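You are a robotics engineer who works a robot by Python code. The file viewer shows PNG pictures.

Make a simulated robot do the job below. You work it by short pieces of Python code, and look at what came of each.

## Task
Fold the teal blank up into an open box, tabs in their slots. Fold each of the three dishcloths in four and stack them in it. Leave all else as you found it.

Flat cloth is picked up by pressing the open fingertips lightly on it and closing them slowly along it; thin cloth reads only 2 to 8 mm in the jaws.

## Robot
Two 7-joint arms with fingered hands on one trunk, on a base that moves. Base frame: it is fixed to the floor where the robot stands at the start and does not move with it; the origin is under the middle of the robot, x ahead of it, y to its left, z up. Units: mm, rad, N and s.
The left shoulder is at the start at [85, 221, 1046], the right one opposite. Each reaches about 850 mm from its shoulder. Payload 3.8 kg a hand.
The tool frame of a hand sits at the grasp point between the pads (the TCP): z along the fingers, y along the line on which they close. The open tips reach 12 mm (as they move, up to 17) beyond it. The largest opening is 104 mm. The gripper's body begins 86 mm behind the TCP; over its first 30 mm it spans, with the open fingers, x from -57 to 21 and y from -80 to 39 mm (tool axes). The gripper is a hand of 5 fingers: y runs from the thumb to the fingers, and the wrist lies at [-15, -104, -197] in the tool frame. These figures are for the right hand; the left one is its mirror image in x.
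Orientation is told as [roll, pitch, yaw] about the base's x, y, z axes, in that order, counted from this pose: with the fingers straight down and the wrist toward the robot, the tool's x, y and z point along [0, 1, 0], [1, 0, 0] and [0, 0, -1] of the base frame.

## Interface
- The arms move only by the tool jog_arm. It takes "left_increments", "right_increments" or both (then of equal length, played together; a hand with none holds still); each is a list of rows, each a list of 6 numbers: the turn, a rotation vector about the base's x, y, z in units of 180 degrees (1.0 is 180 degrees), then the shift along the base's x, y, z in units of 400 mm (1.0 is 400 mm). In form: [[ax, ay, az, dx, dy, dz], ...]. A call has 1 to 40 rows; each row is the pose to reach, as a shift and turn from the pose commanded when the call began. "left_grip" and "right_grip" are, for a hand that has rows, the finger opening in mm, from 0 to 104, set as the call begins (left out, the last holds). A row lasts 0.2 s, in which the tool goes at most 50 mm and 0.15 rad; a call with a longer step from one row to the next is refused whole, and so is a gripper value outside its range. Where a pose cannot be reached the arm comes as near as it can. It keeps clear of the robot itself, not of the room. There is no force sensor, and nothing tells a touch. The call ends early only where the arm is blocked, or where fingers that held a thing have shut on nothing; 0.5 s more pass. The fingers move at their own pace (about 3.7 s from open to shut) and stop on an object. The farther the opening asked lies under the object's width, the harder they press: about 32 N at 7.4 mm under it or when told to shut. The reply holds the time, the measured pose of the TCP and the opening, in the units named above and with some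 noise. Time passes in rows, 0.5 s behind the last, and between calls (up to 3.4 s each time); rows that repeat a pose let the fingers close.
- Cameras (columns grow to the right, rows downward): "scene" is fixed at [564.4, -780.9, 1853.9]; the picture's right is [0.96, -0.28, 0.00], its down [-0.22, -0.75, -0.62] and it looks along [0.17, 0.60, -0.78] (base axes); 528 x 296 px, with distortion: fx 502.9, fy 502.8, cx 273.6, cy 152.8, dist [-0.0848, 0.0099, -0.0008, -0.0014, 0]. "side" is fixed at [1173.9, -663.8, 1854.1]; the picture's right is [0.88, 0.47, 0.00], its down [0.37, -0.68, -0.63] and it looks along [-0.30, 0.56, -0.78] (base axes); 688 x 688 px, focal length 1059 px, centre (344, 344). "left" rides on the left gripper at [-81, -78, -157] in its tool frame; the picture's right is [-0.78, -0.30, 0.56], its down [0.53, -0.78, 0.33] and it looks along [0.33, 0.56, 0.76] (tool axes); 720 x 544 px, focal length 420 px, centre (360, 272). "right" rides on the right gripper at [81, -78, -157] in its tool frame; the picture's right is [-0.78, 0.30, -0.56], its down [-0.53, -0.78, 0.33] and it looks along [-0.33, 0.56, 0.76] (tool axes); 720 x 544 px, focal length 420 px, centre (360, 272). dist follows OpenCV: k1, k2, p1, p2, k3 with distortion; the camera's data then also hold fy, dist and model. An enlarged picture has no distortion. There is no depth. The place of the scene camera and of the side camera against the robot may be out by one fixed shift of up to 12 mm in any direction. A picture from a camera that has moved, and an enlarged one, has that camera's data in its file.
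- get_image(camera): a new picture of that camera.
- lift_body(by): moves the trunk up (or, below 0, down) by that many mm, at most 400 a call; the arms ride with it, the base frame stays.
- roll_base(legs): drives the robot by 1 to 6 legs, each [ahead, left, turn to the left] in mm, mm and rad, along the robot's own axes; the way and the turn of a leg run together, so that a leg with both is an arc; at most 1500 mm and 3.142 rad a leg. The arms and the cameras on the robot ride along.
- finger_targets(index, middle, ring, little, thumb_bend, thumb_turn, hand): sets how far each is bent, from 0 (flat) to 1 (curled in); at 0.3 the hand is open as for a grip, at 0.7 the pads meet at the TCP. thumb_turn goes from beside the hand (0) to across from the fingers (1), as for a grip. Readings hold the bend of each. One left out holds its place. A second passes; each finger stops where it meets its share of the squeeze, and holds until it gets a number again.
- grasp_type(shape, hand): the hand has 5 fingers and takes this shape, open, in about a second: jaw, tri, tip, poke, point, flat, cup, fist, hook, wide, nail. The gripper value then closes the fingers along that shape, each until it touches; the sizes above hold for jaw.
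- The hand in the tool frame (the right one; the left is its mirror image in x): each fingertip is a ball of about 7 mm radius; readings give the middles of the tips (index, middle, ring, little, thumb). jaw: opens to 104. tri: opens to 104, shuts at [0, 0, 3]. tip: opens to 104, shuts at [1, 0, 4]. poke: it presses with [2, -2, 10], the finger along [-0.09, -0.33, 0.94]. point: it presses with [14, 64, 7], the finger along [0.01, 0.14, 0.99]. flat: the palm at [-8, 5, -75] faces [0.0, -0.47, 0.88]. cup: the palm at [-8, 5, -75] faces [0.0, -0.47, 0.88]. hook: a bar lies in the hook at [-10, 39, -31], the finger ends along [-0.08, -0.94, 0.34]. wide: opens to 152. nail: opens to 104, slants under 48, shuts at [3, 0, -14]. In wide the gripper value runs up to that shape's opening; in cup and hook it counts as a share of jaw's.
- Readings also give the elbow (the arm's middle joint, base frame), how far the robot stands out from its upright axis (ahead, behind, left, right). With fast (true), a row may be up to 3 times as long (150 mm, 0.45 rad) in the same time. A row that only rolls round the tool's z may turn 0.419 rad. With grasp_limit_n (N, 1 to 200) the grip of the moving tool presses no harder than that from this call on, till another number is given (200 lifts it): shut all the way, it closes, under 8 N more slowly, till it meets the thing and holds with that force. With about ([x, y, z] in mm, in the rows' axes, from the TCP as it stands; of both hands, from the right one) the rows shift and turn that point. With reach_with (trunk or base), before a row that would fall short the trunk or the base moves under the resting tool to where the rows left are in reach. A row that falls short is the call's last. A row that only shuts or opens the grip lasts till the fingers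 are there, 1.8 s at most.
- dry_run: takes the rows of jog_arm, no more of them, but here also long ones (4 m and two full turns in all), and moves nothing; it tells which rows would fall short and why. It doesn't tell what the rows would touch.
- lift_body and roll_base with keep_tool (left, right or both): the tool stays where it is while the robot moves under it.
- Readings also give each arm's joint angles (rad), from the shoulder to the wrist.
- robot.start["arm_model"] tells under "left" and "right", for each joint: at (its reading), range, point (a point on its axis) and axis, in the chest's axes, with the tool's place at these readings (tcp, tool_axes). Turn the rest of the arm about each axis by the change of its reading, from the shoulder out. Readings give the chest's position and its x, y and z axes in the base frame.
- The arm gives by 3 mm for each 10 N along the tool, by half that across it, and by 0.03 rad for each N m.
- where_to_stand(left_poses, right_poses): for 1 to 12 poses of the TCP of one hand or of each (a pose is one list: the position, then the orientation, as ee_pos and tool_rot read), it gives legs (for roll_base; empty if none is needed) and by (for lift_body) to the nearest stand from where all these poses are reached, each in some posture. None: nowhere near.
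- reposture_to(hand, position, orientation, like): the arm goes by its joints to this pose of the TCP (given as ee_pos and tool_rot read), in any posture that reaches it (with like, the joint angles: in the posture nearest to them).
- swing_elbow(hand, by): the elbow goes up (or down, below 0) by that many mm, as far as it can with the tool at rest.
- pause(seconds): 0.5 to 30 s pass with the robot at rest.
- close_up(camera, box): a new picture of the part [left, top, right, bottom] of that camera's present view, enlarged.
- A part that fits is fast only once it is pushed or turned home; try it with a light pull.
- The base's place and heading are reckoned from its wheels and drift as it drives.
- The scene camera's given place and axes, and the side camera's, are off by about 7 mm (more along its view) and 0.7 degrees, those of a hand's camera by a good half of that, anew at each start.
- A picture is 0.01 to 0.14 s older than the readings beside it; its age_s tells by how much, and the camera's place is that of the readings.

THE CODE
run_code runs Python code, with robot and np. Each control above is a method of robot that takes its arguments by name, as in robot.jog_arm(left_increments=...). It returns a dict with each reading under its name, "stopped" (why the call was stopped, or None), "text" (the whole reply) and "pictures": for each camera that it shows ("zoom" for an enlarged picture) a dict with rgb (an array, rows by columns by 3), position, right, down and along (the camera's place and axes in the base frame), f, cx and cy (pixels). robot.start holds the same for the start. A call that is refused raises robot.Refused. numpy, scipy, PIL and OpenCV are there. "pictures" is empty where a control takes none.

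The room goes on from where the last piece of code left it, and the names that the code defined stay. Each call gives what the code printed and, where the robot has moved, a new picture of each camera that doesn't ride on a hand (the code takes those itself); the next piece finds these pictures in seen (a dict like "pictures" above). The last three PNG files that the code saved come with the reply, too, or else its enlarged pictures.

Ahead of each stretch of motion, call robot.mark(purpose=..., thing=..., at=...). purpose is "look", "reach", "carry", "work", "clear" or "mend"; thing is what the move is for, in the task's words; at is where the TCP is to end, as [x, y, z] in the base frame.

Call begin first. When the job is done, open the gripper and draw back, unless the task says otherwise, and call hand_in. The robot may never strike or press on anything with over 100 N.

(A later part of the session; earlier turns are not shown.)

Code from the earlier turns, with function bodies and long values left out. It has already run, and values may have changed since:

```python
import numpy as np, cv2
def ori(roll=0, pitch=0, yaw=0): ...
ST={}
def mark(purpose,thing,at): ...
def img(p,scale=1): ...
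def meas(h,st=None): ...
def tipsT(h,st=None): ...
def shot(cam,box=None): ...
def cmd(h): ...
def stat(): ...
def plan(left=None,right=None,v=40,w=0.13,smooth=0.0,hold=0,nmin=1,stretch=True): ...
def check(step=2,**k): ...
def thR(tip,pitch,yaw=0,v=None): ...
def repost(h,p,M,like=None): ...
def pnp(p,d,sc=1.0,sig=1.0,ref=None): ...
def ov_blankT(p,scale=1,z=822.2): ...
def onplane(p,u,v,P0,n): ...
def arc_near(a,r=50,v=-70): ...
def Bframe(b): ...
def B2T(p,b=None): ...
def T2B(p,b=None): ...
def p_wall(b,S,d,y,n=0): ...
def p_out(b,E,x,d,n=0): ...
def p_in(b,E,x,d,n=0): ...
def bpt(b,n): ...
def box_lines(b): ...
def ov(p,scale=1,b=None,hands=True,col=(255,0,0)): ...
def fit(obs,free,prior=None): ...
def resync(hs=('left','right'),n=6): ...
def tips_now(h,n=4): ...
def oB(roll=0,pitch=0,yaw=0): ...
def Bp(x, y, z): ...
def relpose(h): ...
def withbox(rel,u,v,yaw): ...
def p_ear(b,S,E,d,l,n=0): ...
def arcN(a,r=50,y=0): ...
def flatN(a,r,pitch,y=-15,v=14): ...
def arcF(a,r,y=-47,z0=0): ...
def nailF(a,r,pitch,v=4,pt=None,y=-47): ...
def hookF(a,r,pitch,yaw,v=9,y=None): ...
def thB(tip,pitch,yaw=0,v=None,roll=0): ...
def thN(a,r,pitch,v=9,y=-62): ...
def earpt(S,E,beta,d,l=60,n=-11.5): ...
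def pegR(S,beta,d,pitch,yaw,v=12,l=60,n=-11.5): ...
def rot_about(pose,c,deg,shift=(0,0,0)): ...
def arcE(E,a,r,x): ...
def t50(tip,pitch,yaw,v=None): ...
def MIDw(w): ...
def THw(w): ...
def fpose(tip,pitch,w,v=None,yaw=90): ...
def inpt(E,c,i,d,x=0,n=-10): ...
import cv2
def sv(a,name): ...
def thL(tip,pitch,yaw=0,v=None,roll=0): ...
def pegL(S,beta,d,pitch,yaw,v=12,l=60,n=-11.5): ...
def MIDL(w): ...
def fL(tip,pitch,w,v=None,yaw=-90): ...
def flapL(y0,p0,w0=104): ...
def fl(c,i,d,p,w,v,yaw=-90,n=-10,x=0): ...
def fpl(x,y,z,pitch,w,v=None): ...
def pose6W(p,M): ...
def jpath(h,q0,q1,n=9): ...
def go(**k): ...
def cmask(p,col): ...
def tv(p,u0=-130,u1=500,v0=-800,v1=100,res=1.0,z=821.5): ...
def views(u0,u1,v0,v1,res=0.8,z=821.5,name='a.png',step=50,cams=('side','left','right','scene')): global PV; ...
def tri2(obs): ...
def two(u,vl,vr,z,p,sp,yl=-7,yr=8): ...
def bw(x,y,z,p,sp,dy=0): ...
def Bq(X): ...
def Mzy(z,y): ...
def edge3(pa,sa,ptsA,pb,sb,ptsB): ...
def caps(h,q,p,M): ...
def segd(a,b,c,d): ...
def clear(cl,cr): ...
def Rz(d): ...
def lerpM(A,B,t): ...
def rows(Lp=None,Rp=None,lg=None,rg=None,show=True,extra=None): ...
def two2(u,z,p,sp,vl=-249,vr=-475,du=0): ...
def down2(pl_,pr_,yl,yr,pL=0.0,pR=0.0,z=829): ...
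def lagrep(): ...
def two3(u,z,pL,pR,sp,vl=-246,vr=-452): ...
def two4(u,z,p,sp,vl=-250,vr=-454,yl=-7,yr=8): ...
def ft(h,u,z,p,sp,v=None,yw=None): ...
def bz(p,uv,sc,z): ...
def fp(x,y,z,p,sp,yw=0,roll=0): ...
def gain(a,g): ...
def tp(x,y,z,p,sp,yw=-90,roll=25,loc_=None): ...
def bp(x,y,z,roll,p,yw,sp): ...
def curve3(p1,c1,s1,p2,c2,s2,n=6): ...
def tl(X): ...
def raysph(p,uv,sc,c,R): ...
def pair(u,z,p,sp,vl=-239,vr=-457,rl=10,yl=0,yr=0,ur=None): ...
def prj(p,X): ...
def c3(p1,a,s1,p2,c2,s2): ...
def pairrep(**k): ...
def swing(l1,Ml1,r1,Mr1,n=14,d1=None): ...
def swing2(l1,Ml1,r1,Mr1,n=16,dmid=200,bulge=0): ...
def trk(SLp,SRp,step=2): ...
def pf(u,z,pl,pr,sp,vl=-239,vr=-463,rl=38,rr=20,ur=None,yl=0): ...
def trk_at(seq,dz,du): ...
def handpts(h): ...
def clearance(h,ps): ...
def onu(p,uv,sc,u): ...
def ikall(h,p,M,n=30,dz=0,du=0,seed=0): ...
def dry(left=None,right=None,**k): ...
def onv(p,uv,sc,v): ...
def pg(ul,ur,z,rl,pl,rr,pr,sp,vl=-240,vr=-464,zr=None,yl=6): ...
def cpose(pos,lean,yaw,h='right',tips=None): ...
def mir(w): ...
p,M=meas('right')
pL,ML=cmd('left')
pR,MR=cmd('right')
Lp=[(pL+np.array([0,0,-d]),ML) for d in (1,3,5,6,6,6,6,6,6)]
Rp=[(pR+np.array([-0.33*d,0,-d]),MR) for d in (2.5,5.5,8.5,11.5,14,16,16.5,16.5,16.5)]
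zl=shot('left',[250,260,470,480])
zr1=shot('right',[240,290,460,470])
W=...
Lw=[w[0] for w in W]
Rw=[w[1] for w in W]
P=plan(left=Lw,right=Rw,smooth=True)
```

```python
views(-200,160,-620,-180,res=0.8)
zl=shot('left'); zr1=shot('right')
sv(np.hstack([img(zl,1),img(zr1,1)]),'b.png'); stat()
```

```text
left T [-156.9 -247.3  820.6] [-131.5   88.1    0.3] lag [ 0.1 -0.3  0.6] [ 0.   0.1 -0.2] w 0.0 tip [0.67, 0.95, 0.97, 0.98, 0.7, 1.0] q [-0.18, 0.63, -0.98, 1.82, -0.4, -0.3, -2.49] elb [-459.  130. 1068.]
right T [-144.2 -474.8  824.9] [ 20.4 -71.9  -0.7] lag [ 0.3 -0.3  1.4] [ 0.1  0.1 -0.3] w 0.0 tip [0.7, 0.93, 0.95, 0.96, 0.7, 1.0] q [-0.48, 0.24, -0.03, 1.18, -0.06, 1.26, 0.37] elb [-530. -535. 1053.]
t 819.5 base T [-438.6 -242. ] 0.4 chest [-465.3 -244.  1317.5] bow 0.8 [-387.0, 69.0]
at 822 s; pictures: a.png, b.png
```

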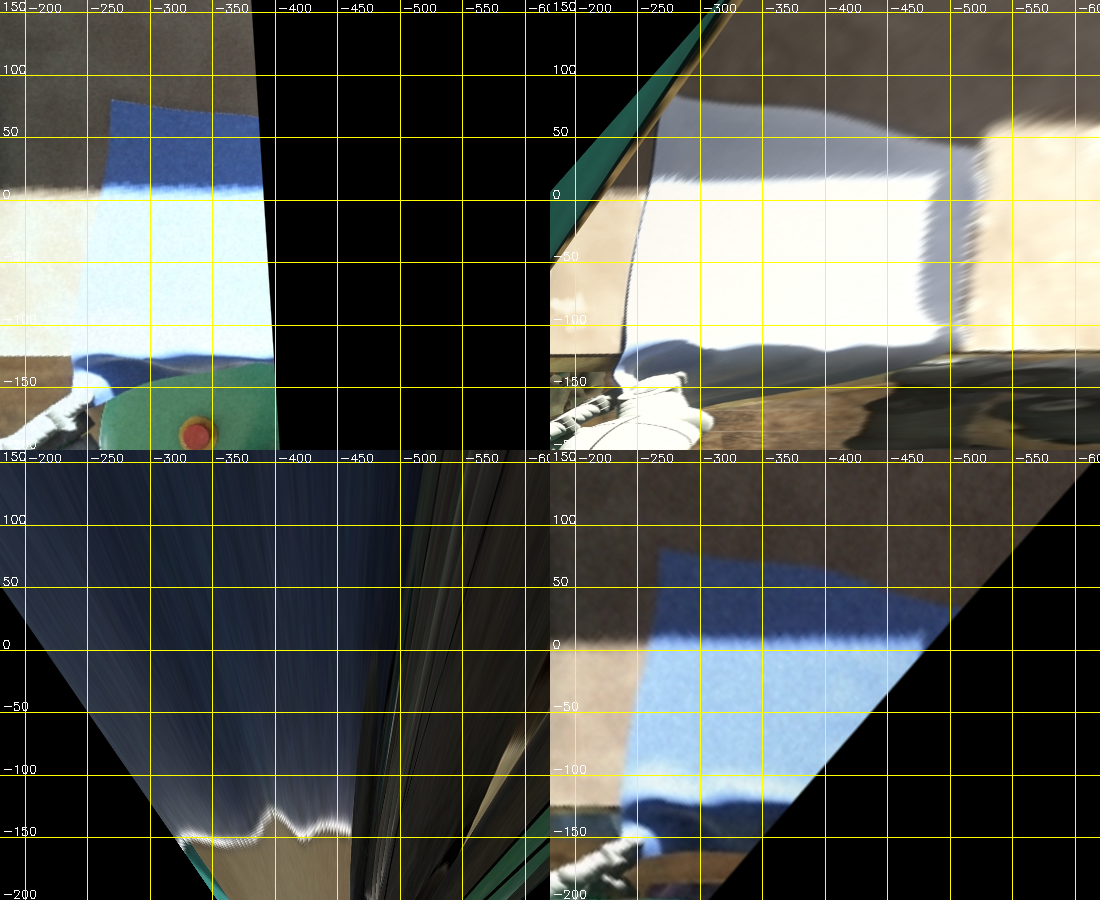

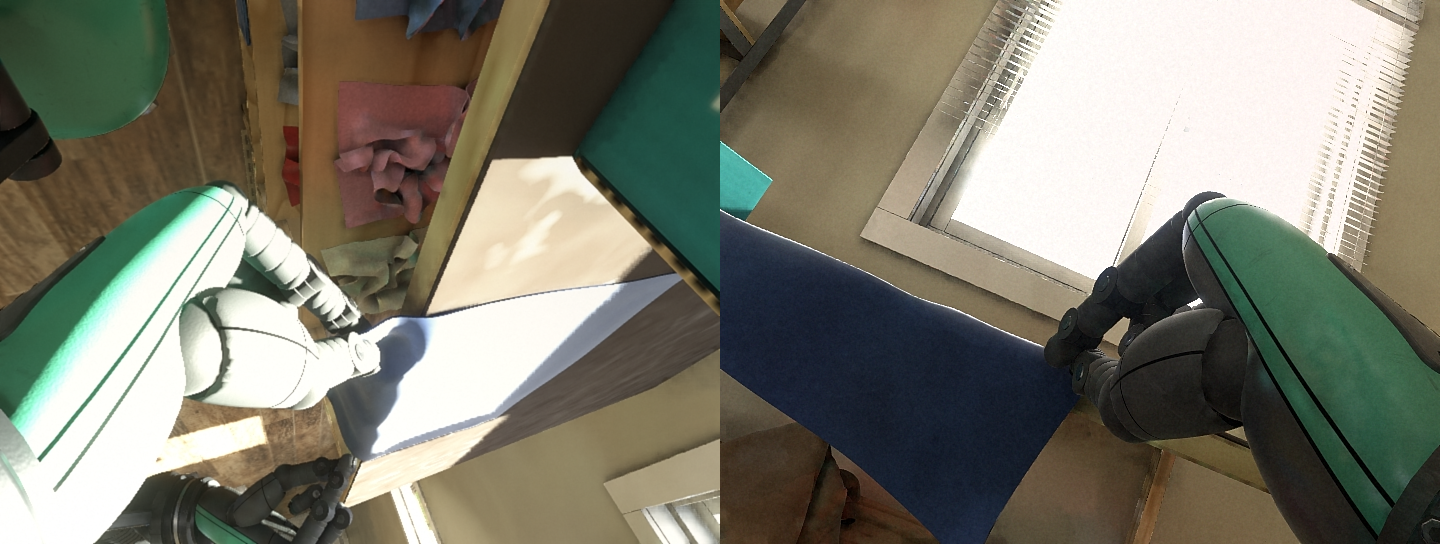

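```python
zl=shot('left',[280,290,460,426]); zl2=shot('left',[290,400,440,513]); zr1=shot('right',[260,300,440,436]); zr2=shot('right',[100,300,424,544])
sv(np.vstack([np.hstack([gain(img(zl,1),1.0),gain(img(zl2,1),1.5)]),np.hstack([gain(img(zr1,1),2.0),gain(img(zr2,1),2.0)])]),'a.png')
zs=shot('side',[40,500,240,688]); zc=shot('scene',[230,200,400,296])
sv(img(zs,1.2),'b.png'); sv(img(zc,2),'c.png')
```

```text
at 822 s; pictures: a.png, b.png, c.png
```

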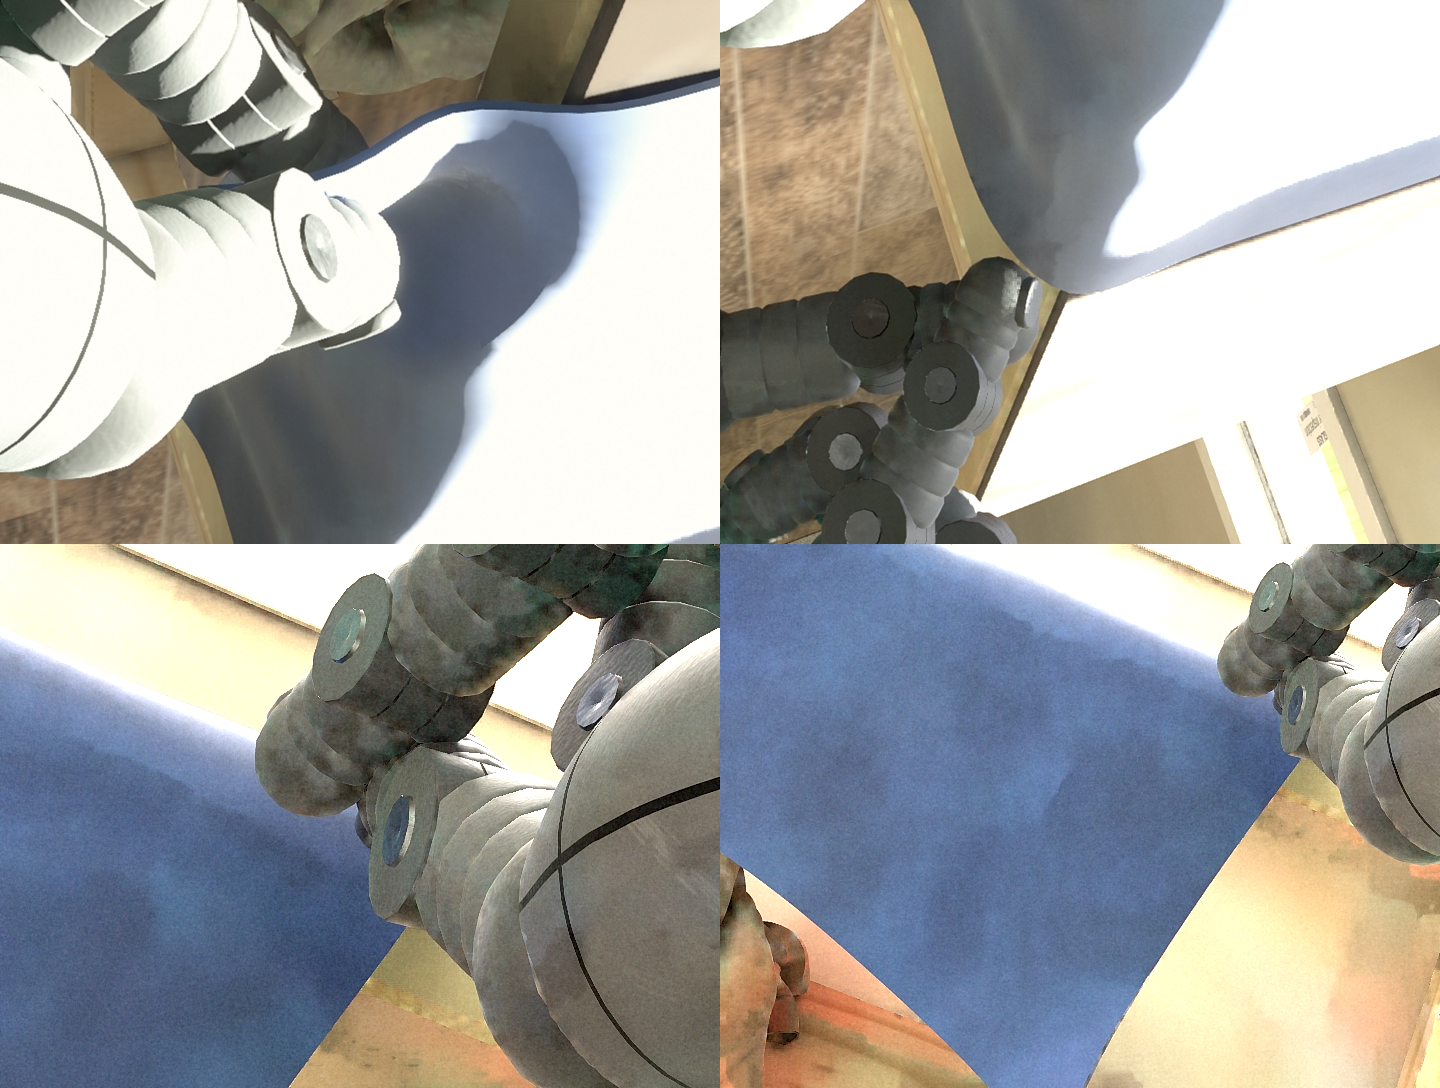

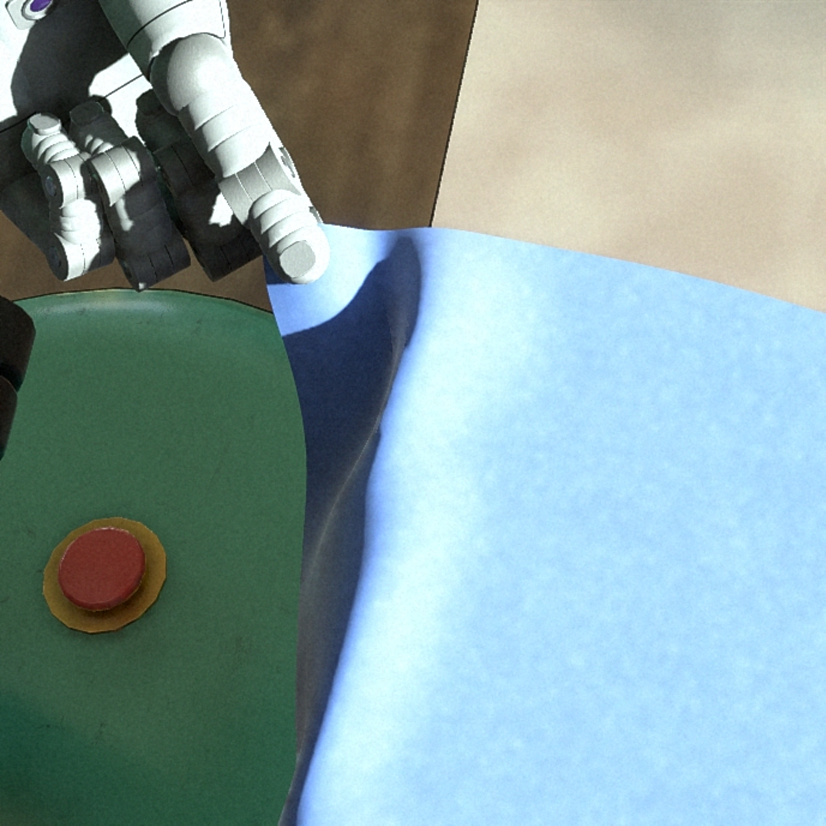

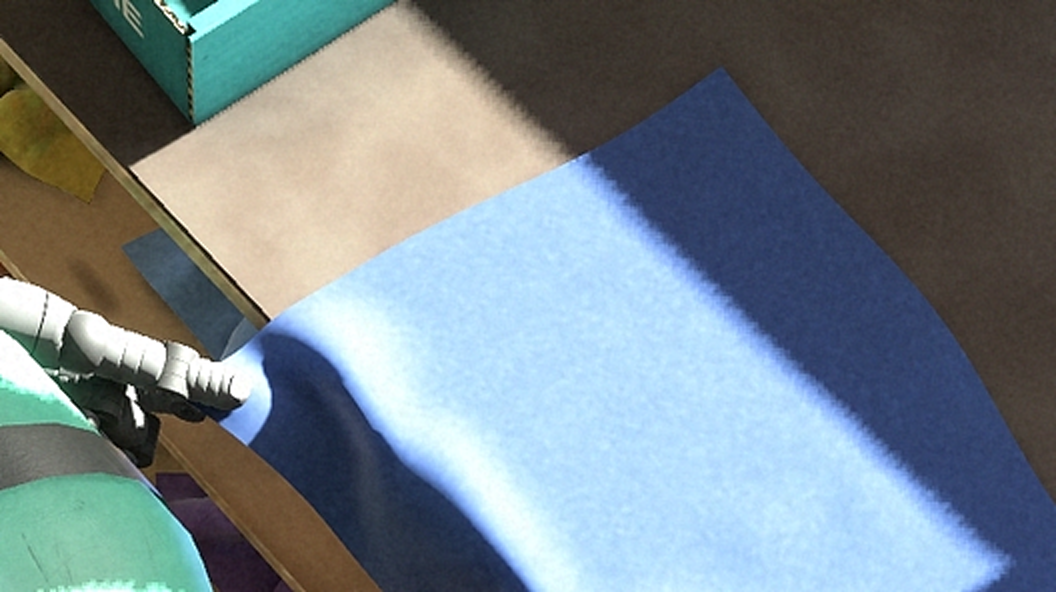

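```python
r=robot.get_image(camera='right'); print(r['text'][:2500]); print([k for k in r.keys()])
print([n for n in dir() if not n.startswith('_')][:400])
```

```text
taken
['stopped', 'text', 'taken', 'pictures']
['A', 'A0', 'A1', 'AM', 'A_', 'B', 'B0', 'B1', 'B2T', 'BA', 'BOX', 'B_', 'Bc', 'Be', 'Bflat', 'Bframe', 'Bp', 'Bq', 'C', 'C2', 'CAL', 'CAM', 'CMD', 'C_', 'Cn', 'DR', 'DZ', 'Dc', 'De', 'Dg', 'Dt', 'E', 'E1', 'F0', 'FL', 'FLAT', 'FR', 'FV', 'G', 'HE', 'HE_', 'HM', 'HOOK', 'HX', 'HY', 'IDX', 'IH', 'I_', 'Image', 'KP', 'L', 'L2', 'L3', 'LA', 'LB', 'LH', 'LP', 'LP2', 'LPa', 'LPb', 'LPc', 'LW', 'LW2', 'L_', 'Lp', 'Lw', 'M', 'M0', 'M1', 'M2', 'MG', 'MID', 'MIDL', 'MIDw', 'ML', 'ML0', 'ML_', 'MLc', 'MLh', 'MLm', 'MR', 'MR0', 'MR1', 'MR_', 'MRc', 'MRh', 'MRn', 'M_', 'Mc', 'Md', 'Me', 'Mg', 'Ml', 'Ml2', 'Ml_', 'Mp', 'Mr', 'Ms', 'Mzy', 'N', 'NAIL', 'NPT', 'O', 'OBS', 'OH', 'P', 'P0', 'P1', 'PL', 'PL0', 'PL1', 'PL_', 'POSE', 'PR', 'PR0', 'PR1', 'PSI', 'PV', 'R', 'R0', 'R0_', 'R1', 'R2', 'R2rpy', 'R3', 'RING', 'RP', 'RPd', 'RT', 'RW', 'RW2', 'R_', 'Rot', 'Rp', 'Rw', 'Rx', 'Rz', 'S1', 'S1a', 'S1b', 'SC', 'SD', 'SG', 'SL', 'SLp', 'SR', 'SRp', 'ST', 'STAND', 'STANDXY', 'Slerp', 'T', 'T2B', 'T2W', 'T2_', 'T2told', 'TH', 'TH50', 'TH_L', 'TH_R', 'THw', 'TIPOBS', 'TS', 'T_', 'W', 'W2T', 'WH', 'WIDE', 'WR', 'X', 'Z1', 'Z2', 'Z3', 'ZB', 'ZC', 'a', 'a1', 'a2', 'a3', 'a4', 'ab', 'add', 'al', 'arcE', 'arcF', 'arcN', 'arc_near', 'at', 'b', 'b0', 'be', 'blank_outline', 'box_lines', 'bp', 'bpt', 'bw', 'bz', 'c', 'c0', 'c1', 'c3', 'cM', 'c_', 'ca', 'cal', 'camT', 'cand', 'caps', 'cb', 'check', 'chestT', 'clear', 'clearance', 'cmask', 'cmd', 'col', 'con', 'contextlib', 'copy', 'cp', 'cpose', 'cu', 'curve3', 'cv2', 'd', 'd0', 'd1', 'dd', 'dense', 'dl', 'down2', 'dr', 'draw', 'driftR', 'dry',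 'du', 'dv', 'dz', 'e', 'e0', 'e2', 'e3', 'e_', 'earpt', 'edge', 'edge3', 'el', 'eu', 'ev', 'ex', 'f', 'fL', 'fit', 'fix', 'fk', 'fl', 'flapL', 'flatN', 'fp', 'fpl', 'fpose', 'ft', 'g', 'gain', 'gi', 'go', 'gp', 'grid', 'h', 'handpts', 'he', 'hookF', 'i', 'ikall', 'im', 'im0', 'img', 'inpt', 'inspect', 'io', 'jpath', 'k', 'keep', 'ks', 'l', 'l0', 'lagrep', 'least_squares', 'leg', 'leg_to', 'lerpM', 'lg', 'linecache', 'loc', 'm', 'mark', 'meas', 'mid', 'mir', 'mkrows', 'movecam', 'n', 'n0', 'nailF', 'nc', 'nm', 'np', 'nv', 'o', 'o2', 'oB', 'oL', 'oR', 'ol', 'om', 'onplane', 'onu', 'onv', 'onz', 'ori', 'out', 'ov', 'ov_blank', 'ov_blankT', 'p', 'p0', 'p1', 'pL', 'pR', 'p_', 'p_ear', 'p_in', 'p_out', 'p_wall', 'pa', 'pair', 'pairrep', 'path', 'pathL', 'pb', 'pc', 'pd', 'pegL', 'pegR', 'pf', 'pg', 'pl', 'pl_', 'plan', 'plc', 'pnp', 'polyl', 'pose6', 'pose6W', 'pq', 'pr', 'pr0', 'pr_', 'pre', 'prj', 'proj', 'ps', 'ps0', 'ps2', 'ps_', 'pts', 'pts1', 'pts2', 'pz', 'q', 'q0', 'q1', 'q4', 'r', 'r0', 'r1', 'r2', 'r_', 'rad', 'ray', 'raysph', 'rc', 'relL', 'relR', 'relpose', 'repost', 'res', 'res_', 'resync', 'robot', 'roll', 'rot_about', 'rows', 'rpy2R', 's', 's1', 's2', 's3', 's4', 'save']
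at 822 s; pictures: none, as the robot has not moved
```

```python
import linecache
ks_=[k for k in linecache.cache.keys() if not k.startswith('/')]
print(len(ks_),ks_[-5:])
hits=[]
for k in ks_:
    ent=linecache.cache[k]
    if len(ent)<3: continue
    src=''.join(ent[2])
    if 'grasp_limit' in src: hits.append((k,[l.strip()[:200] for l in src.split('\n') if 'grasp_limit' in l]))
for h_ in hits[-12:]: print(h_)
```

```text
395 ['code390', 'code391', 'code392', 'code393', 'code394']
('code394', ["if 'grasp_limit' in src: hits.append((k,[l.strip()[:200] for l in src.split('\\n') if 'grasp_limit' in l]))"])
at 822 s; pictures: none, as the robot has not moved
```

```python
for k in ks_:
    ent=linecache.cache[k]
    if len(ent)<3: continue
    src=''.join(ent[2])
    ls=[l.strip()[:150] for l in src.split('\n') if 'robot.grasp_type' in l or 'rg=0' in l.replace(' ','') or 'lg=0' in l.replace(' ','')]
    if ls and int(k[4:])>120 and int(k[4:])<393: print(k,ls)
zr=shot('right'); zl=shot('left')
zr2=shot('right',[0,200,456,544]); sv(gain(img(zr2,1.5),2),'a.png')
```

```text
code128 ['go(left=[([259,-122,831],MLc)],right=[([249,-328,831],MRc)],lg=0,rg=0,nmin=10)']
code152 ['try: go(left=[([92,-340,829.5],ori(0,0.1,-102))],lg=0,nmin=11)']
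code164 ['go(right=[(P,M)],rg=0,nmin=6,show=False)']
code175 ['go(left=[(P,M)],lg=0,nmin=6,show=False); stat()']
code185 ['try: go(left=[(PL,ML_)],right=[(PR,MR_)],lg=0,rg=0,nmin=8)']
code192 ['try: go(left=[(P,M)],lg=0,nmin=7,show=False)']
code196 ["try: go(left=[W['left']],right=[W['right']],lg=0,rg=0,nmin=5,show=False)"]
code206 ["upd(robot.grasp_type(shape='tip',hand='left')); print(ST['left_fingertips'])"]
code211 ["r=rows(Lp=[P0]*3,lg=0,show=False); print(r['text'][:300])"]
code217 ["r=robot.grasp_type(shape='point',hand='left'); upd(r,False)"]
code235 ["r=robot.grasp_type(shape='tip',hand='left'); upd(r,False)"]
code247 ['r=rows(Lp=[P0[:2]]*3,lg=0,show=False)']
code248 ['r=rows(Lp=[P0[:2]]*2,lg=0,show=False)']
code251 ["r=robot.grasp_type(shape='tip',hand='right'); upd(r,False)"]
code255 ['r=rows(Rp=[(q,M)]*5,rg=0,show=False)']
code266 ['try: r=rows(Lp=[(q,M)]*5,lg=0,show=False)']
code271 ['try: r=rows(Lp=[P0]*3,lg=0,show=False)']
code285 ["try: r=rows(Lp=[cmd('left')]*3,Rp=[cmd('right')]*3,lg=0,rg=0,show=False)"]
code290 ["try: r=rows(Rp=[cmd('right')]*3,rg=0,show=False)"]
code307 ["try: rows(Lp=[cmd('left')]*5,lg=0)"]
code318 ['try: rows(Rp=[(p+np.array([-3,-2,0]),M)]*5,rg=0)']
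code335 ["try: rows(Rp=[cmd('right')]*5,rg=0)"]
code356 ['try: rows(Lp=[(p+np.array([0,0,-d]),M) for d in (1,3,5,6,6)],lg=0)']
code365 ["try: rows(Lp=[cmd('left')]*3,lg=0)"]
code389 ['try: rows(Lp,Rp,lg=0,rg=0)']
at 822 s; pictures: a.png
```

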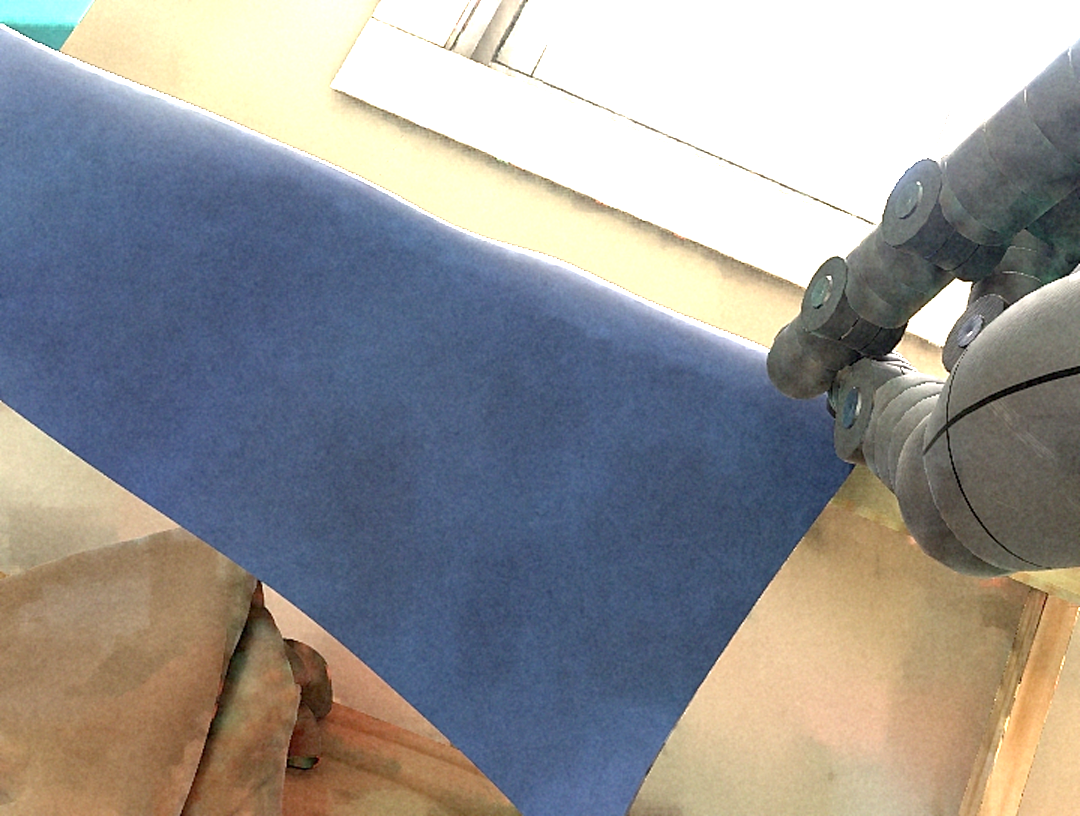

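```python
RP=[([-156,-478,852],ori(20,-66,0),14),([-125,-486,884],ori(16,-46,-2),20),([-60,-489,884],ori(8,-18,-6),22),([-26,-487,856],ori(2,-2,-8),16)]
print(dry(right=RP+[([-24,-487,829],ori(0,0,-8),10),([25,-463,829],ori(0,0,3),10)],smooth=0.5)[:2]); check(step=3,right=RP,smooth=0.5)
P=plan(right=RP,smooth=0.5); print(clearance('right',P['right']))
mark('mend','blue dishcloth',[-24,-487,829])
go(right=RP,smooth=0.5,rg=58)
print(np.round(ST['right_fingertips'],1)[[0,4]],np.round(ST['left_fingertips'],1)[[0,4]]); print(tipsT('right')[[0,4]])
views(-200,160,-620,-180,res=0.8)
```

```text
(20, 'every row is in reach')
right
  0 [-150. -476.  836.] [-0.56, 0.26, -0.02, 1.3, -0.06, 1.18, 0.39] err 0.0 elb [-554. -535. 1064.] d 529
  3 [-137. -483.  872.] [-0.79, 0.31, 0.05, 1.77, -0.02, 0.65, 0.45] err 0.0 elb [-605. -551. 1103.] d 438
  6 [ -95. -487.  884.] [-0.76, 0.37, 0.06, 2.08, 0.01, -0.06, 0.5] err 0.0 elb [-595. -566. 1102.] d 366
  9 [ -50. -488.  876.] [-0.46, 0.41, -0.03, 2.1, 0.07, -0.73, 0.5] err 0.0 elb [-521. -576. 1065.] d 361
  11 [ -26. -487.  856.] [-0.22, 0.39, -0.12, 1.96, 0.09, -1.03, 0.47] err 0.0 elb [-460. -567. 1047.] d 395
[(315, 55, -620), (317, 61, -622), (319, 61, -618), (320, 62, -614), (321, 66, -609), (306, 65, -601), (292, 66, -592), (280, 70, -583), (270, 74, -575), (261, 71, -567), (249, 66, -558), (239, 59, -555)]
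left T [-156.7 -247.4  820.6] [-131.9   88.2    0. ] lag [ 0.3 -0.4  0.6] [ 0.   0.2 -0.1] w 0.0 tip [0.66, 1.0, 1.0, 1.0, 0.7, 1.0] q [-0.18, 0.63, -0.98, 1.82, -0.4, -0.3, -2.49] elb [-460.  129. 1068.]
right T [ -25.3 -486.9  856.3] [ 1.7 -1.8 -8.1] lag [0.7 0.1 0.3] [-0.2  0.3 -0.1] w 57.8 tip [0.47, 0.93, 0.95, 0.96, 0.48, 1.0] q [-0.2, 0.42, -0.14, 1.96, 0.1, -1.04, 0.5] elb [-451. -580. 1049.]
t 825.3 base T [-438.6 -242. ] 0.3 chest [-464.9 -244.  1317.7] bow 0.8 [-387.0, 69.0]
[[ -0.5  36.5   3.8]
 [ -1.4 -37.4   3.3]] [[-1.9  7.4  5.4]
 [-0.4 -4.8  2.6]]
[[  10.9 -492.5  853.6]
 [ -62.4 -483.   851.8]]
at 825 s; pictures: scene, side, a.png
```

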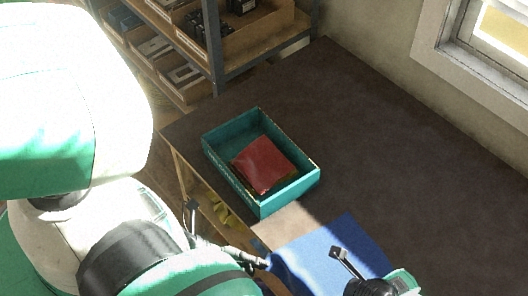

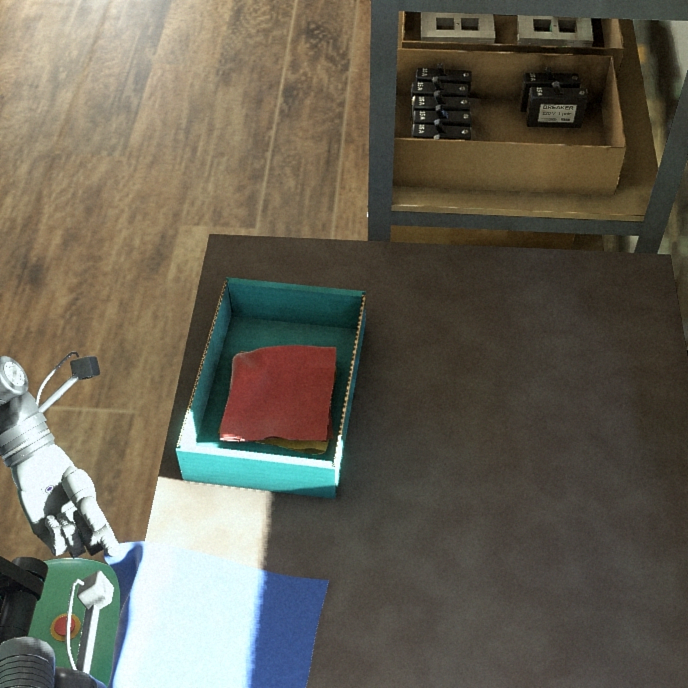

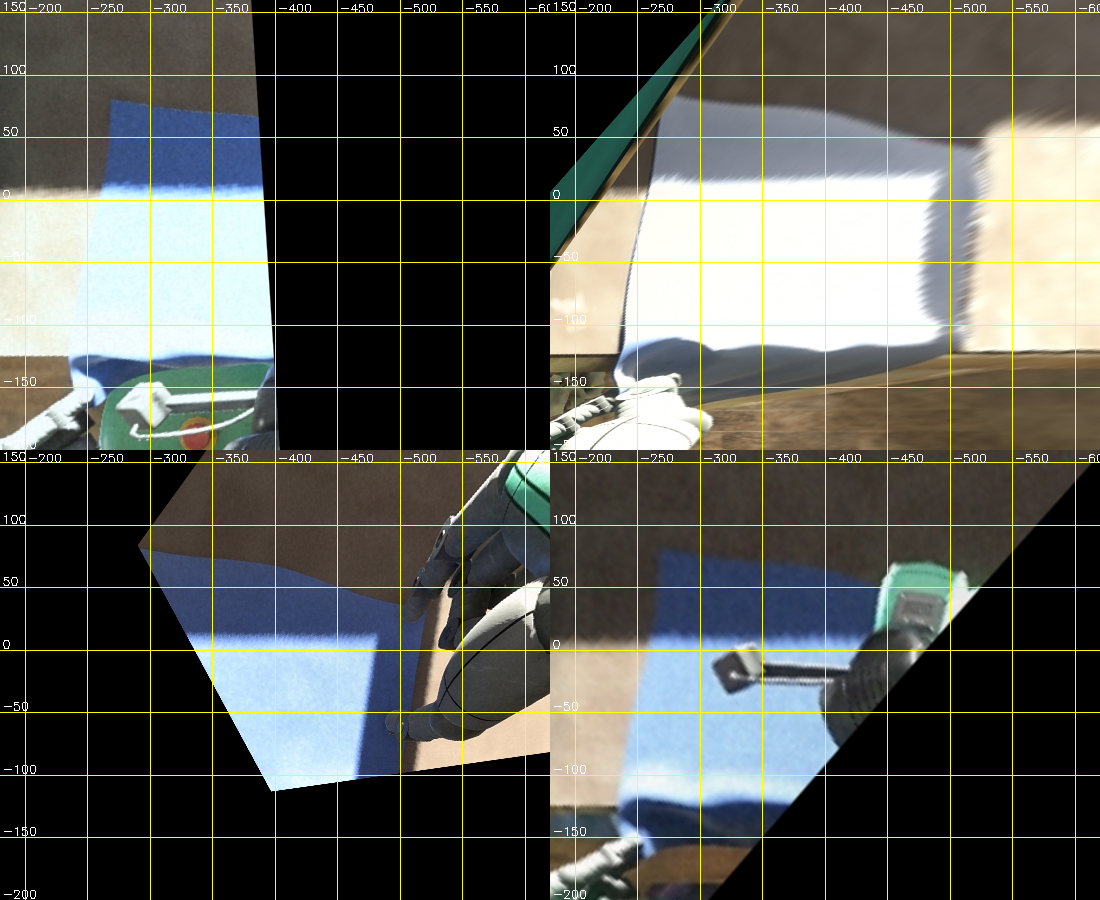

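```python
zl=shot('left',[280,290,460,426]); zs=shot('side',[70,510,170,610]); zc=shot('scene',[240,240,310,290])
sv(np.hstack([img(zl,1),cv2.resize(img(zs,1),(544,544))]),'a.png'); sv(img(zc,2),'c.png')
```

```text
at 825 s; pictures: a.png, c.png
```

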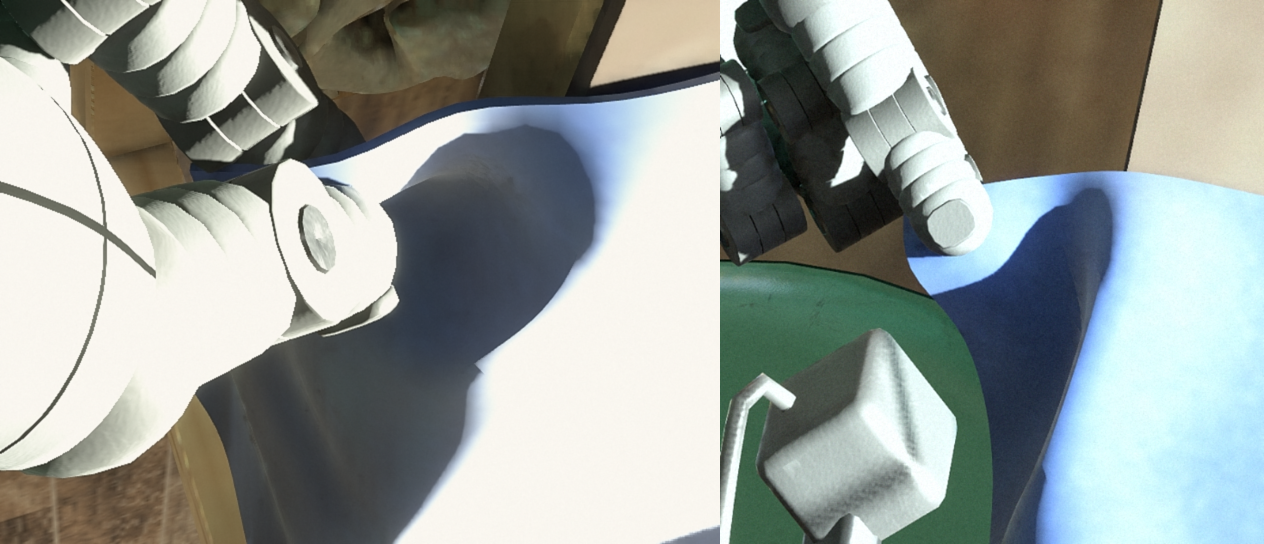

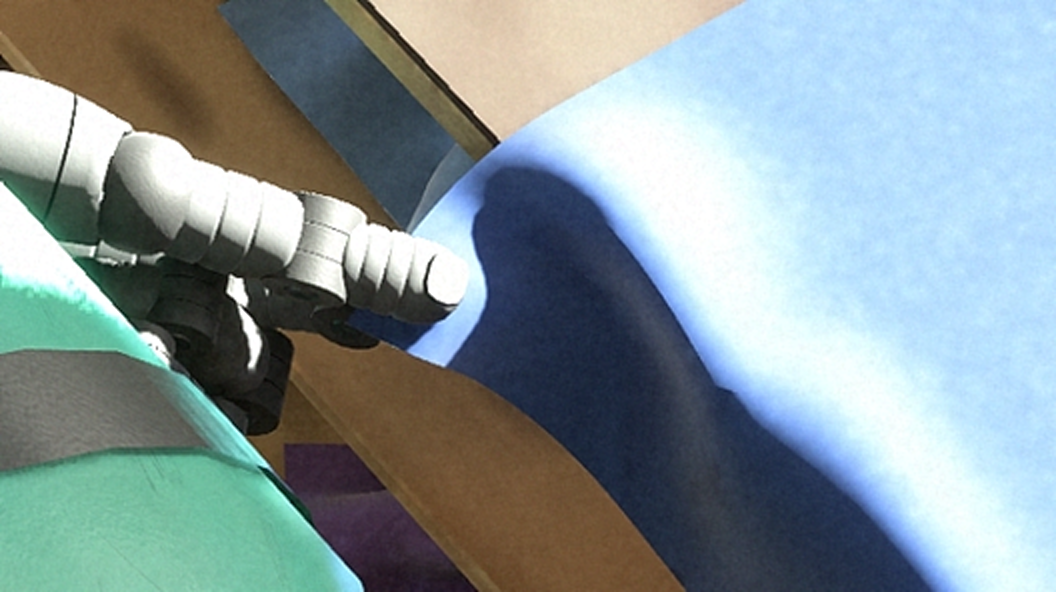

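```python
go(right=[([-25,-487,838],ori(0,-0.4,-8),14),([-25,-487,828],ori(0,-0.4,-8),6)]); lagrep(); print(tipsT('right')[[0,4]].round(1))
```

```text
left T [-157.6 -246.9  820.7] [-131.9   88.1    0. ] lag [-0.6  0.1  0.7] [ 0.   0.1 -0.1] w 0.0 tip [0.66, 1.0, 1.0, 1.0, 0.7, 1.0] q [-0.18, 0.63, -0.98, 1.82, -0.4, -0.3, -2.49] elb [-459.  129. 1069.]
right T [ -24.4 -486.1  832.7] [-0.  -0.5 -8.1] lag [0.6 0.9 4.7] [-0.  -0.1 -0.1] w 59.0 tip [0.47, 0.93, 0.95, 0.96, 0.46, 1.0] q [-0.17, 0.4, -0.17, 1.88, 0.06, -1.02, 0.5] elb [-445. -573. 1045.]
t 826.5 base T [-438.7 -242.1] 0.3 chest [-466.1 -243.6 1317.7] bow 0.8 [-387.0, 69.0]
left lag z 0.7 tool rot [-0.1  0.1 -0.1] tips z [813.5 820.8 825.6]
right lag z 4.7 tool rot [-0.1 -0.   0.1] tips z [829.2 879.9 830.1]
[[  11.7 -491.7  829.2]
 [ -62.4 -481.5  830.1]]
at 827 s; pictures: scene, side
```

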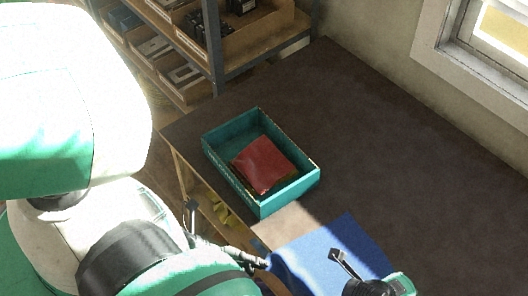

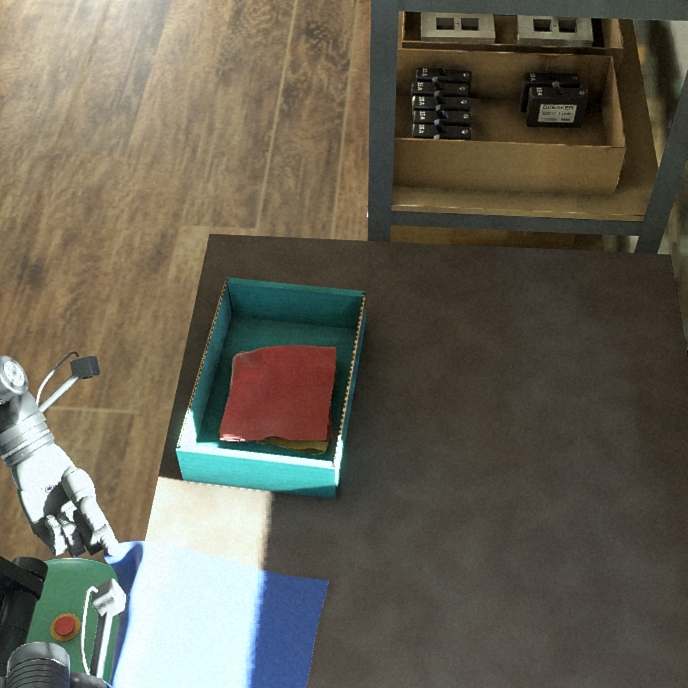

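```python
mark('mend','blue dishcloth',[30,-460,829.5])
go(right=[([-15,-483.5,829.3],ori(0,-0.4,-6.5),5),([8,-474,829.3],ori(0,-0.4,-2.5),9),([30,-460,829.3],ori(0,-0.4,2),8)],smooth=0.4); lagrep()
views(-200,160,-620,-180,res=0.8)
zl=shot('left'); sv(img(zl,1.5),'b.png')
```

```text
left T [-157.4 -247.   820.6] [-131.8   88.1    0.1] lag [-0.4 -0.   0.6] [ 0.   0.1 -0.1] w 0.0 tip [0.66, 1.0, 1.0, 1.0, 0.7, 1.0] q [-0.18, 0.63, -0.98, 1.82, -0.4, -0.3, -2.49] elb [-460.  129. 1068.]
right T [  30.2 -459.6  833. ] [-0.1 -0.2  2.1] lag [0.2 0.4 3.7] [-0.1  0.2  0.1] w 32.5 tip [0.59, 0.94, 0.96, 0.97, 0.57, 1.0] q [0.05, 0.4, -0.27, 1.69, 0.2, -0.99, 0.32] elb [-386. -572. 1047.]
t 828.8 base T [-438.6 -242. ] 0.4 chest [-465.8 -243.9 1317.6] bow 0.8 [-387.0, 69.0]
left lag z 0.6 tool rot [-0.   0.1 -0.1] tips z [813.4 820.6 825.5]
right lag z 3.7 tool rot [ 0.2 -0.1 -0.1] tips z [829.1 882.1 830.1]
at 829 s; pictures: scene, side, a.png, b.png
```

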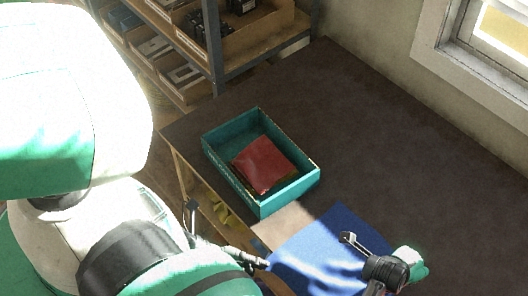

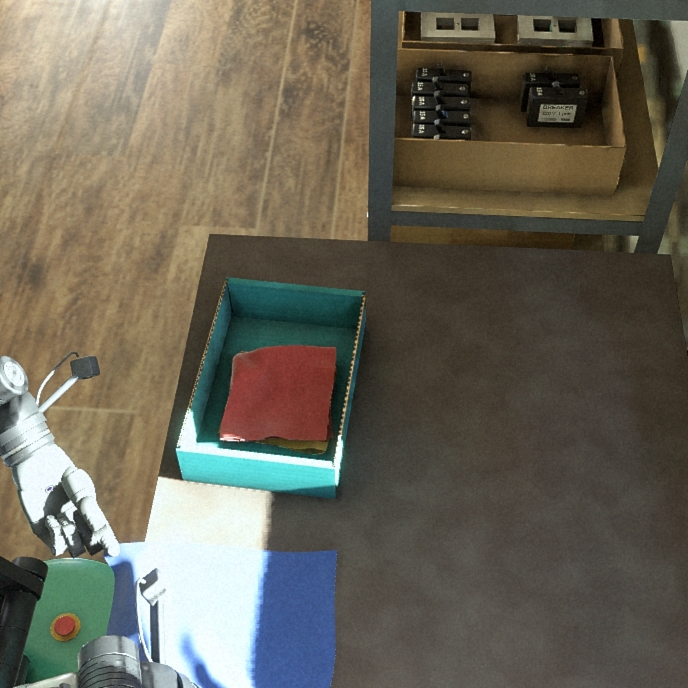

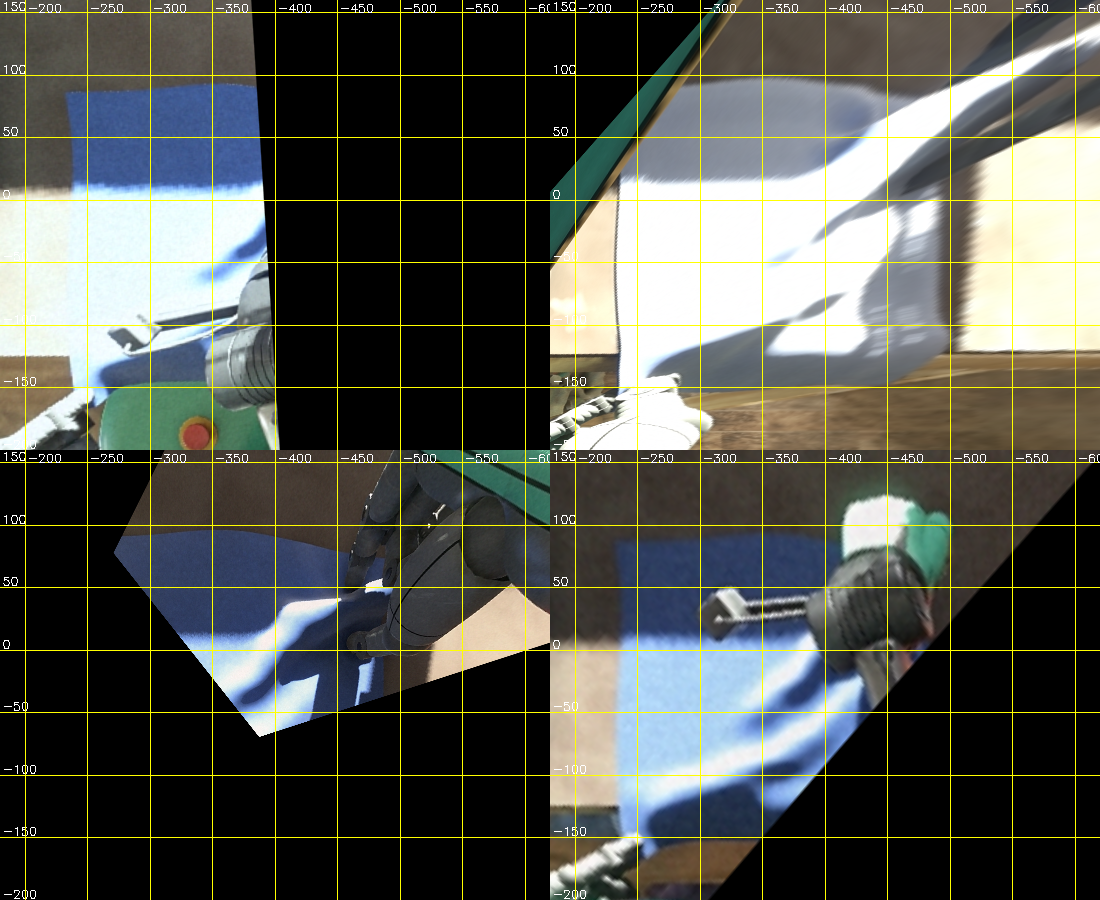

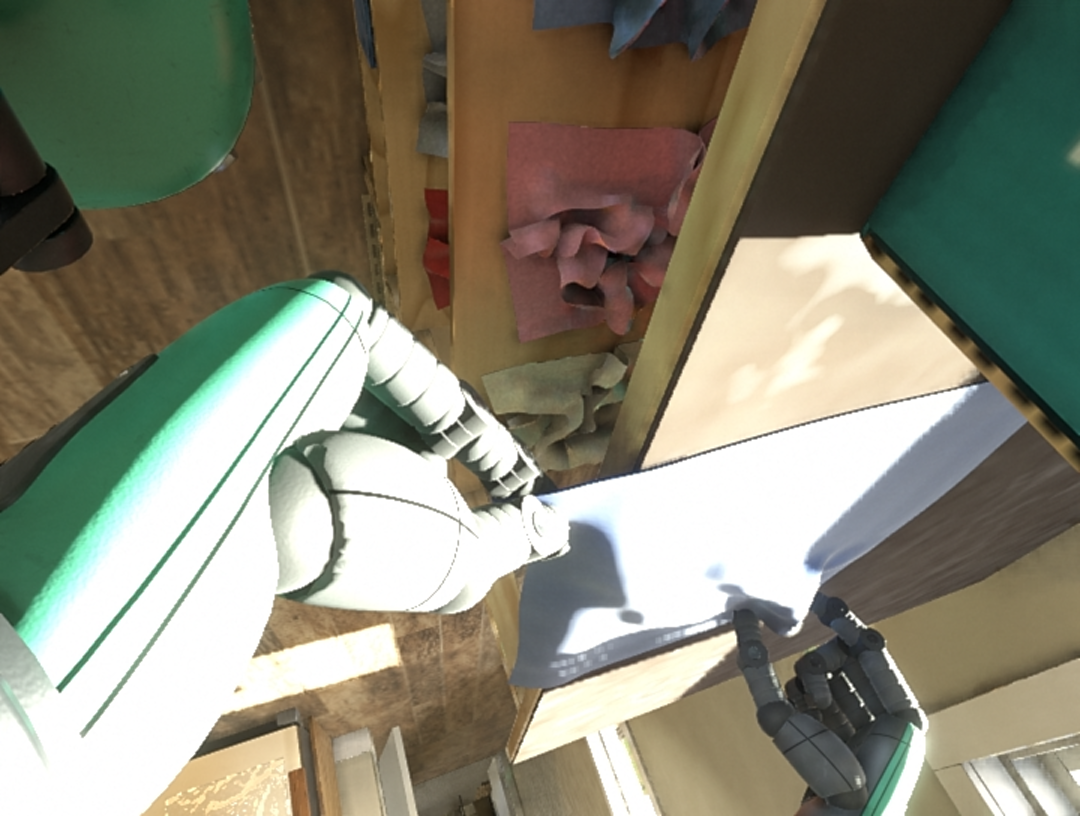

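```python
p,M=cmd('right')
try: rows(Rp=[(p+np.array([0,0,d]),M) for d in (1.5,2.2,2.4,2.6,2.8,3,3.2,3.6,5,9,18)],rg=62)
except Exception as e: print(e)
views(-200,160,-620,-180,res=0.8)
zl=shot('left',[300,280,620,520]); sv(img(zl,1.5),'b.png')
```

```text
left T [-157.  -247.4  820.5] [-131.7   88.1    0.2] lag [-0.  -0.4  0.5] [ 0.   0.1 -0.1] w 0.0 tip [0.66, 1.0, 1.0, 1.0, 0.7, 1.0] q [-0.18, 0.63, -0.98, 1.82, -0.4, -0.3, -2.49] elb [-459.  130. 1068.]
right T [  29.8 -459.9  848.5] [-0.1 -0.4  2. ] lag [-0.2  0.1  1.2] [-0.1 -0.  -0. ] w 60.8 tip [0.46, 0.93, 0.95, 0.96, 0.47, 1.0] q [0.04, 0.41, -0.26, 1.74, 0.21, -1.03, 0.32] elb [-386. -575. 1048.]
t 831.5 base T [-438.6 -242. ] 0.4 chest [-465.  -244.1 1317.5] bow 0.8 [-387.0, 69.0]
at 832 s; pictures: scene, side, a.png, b.png
```

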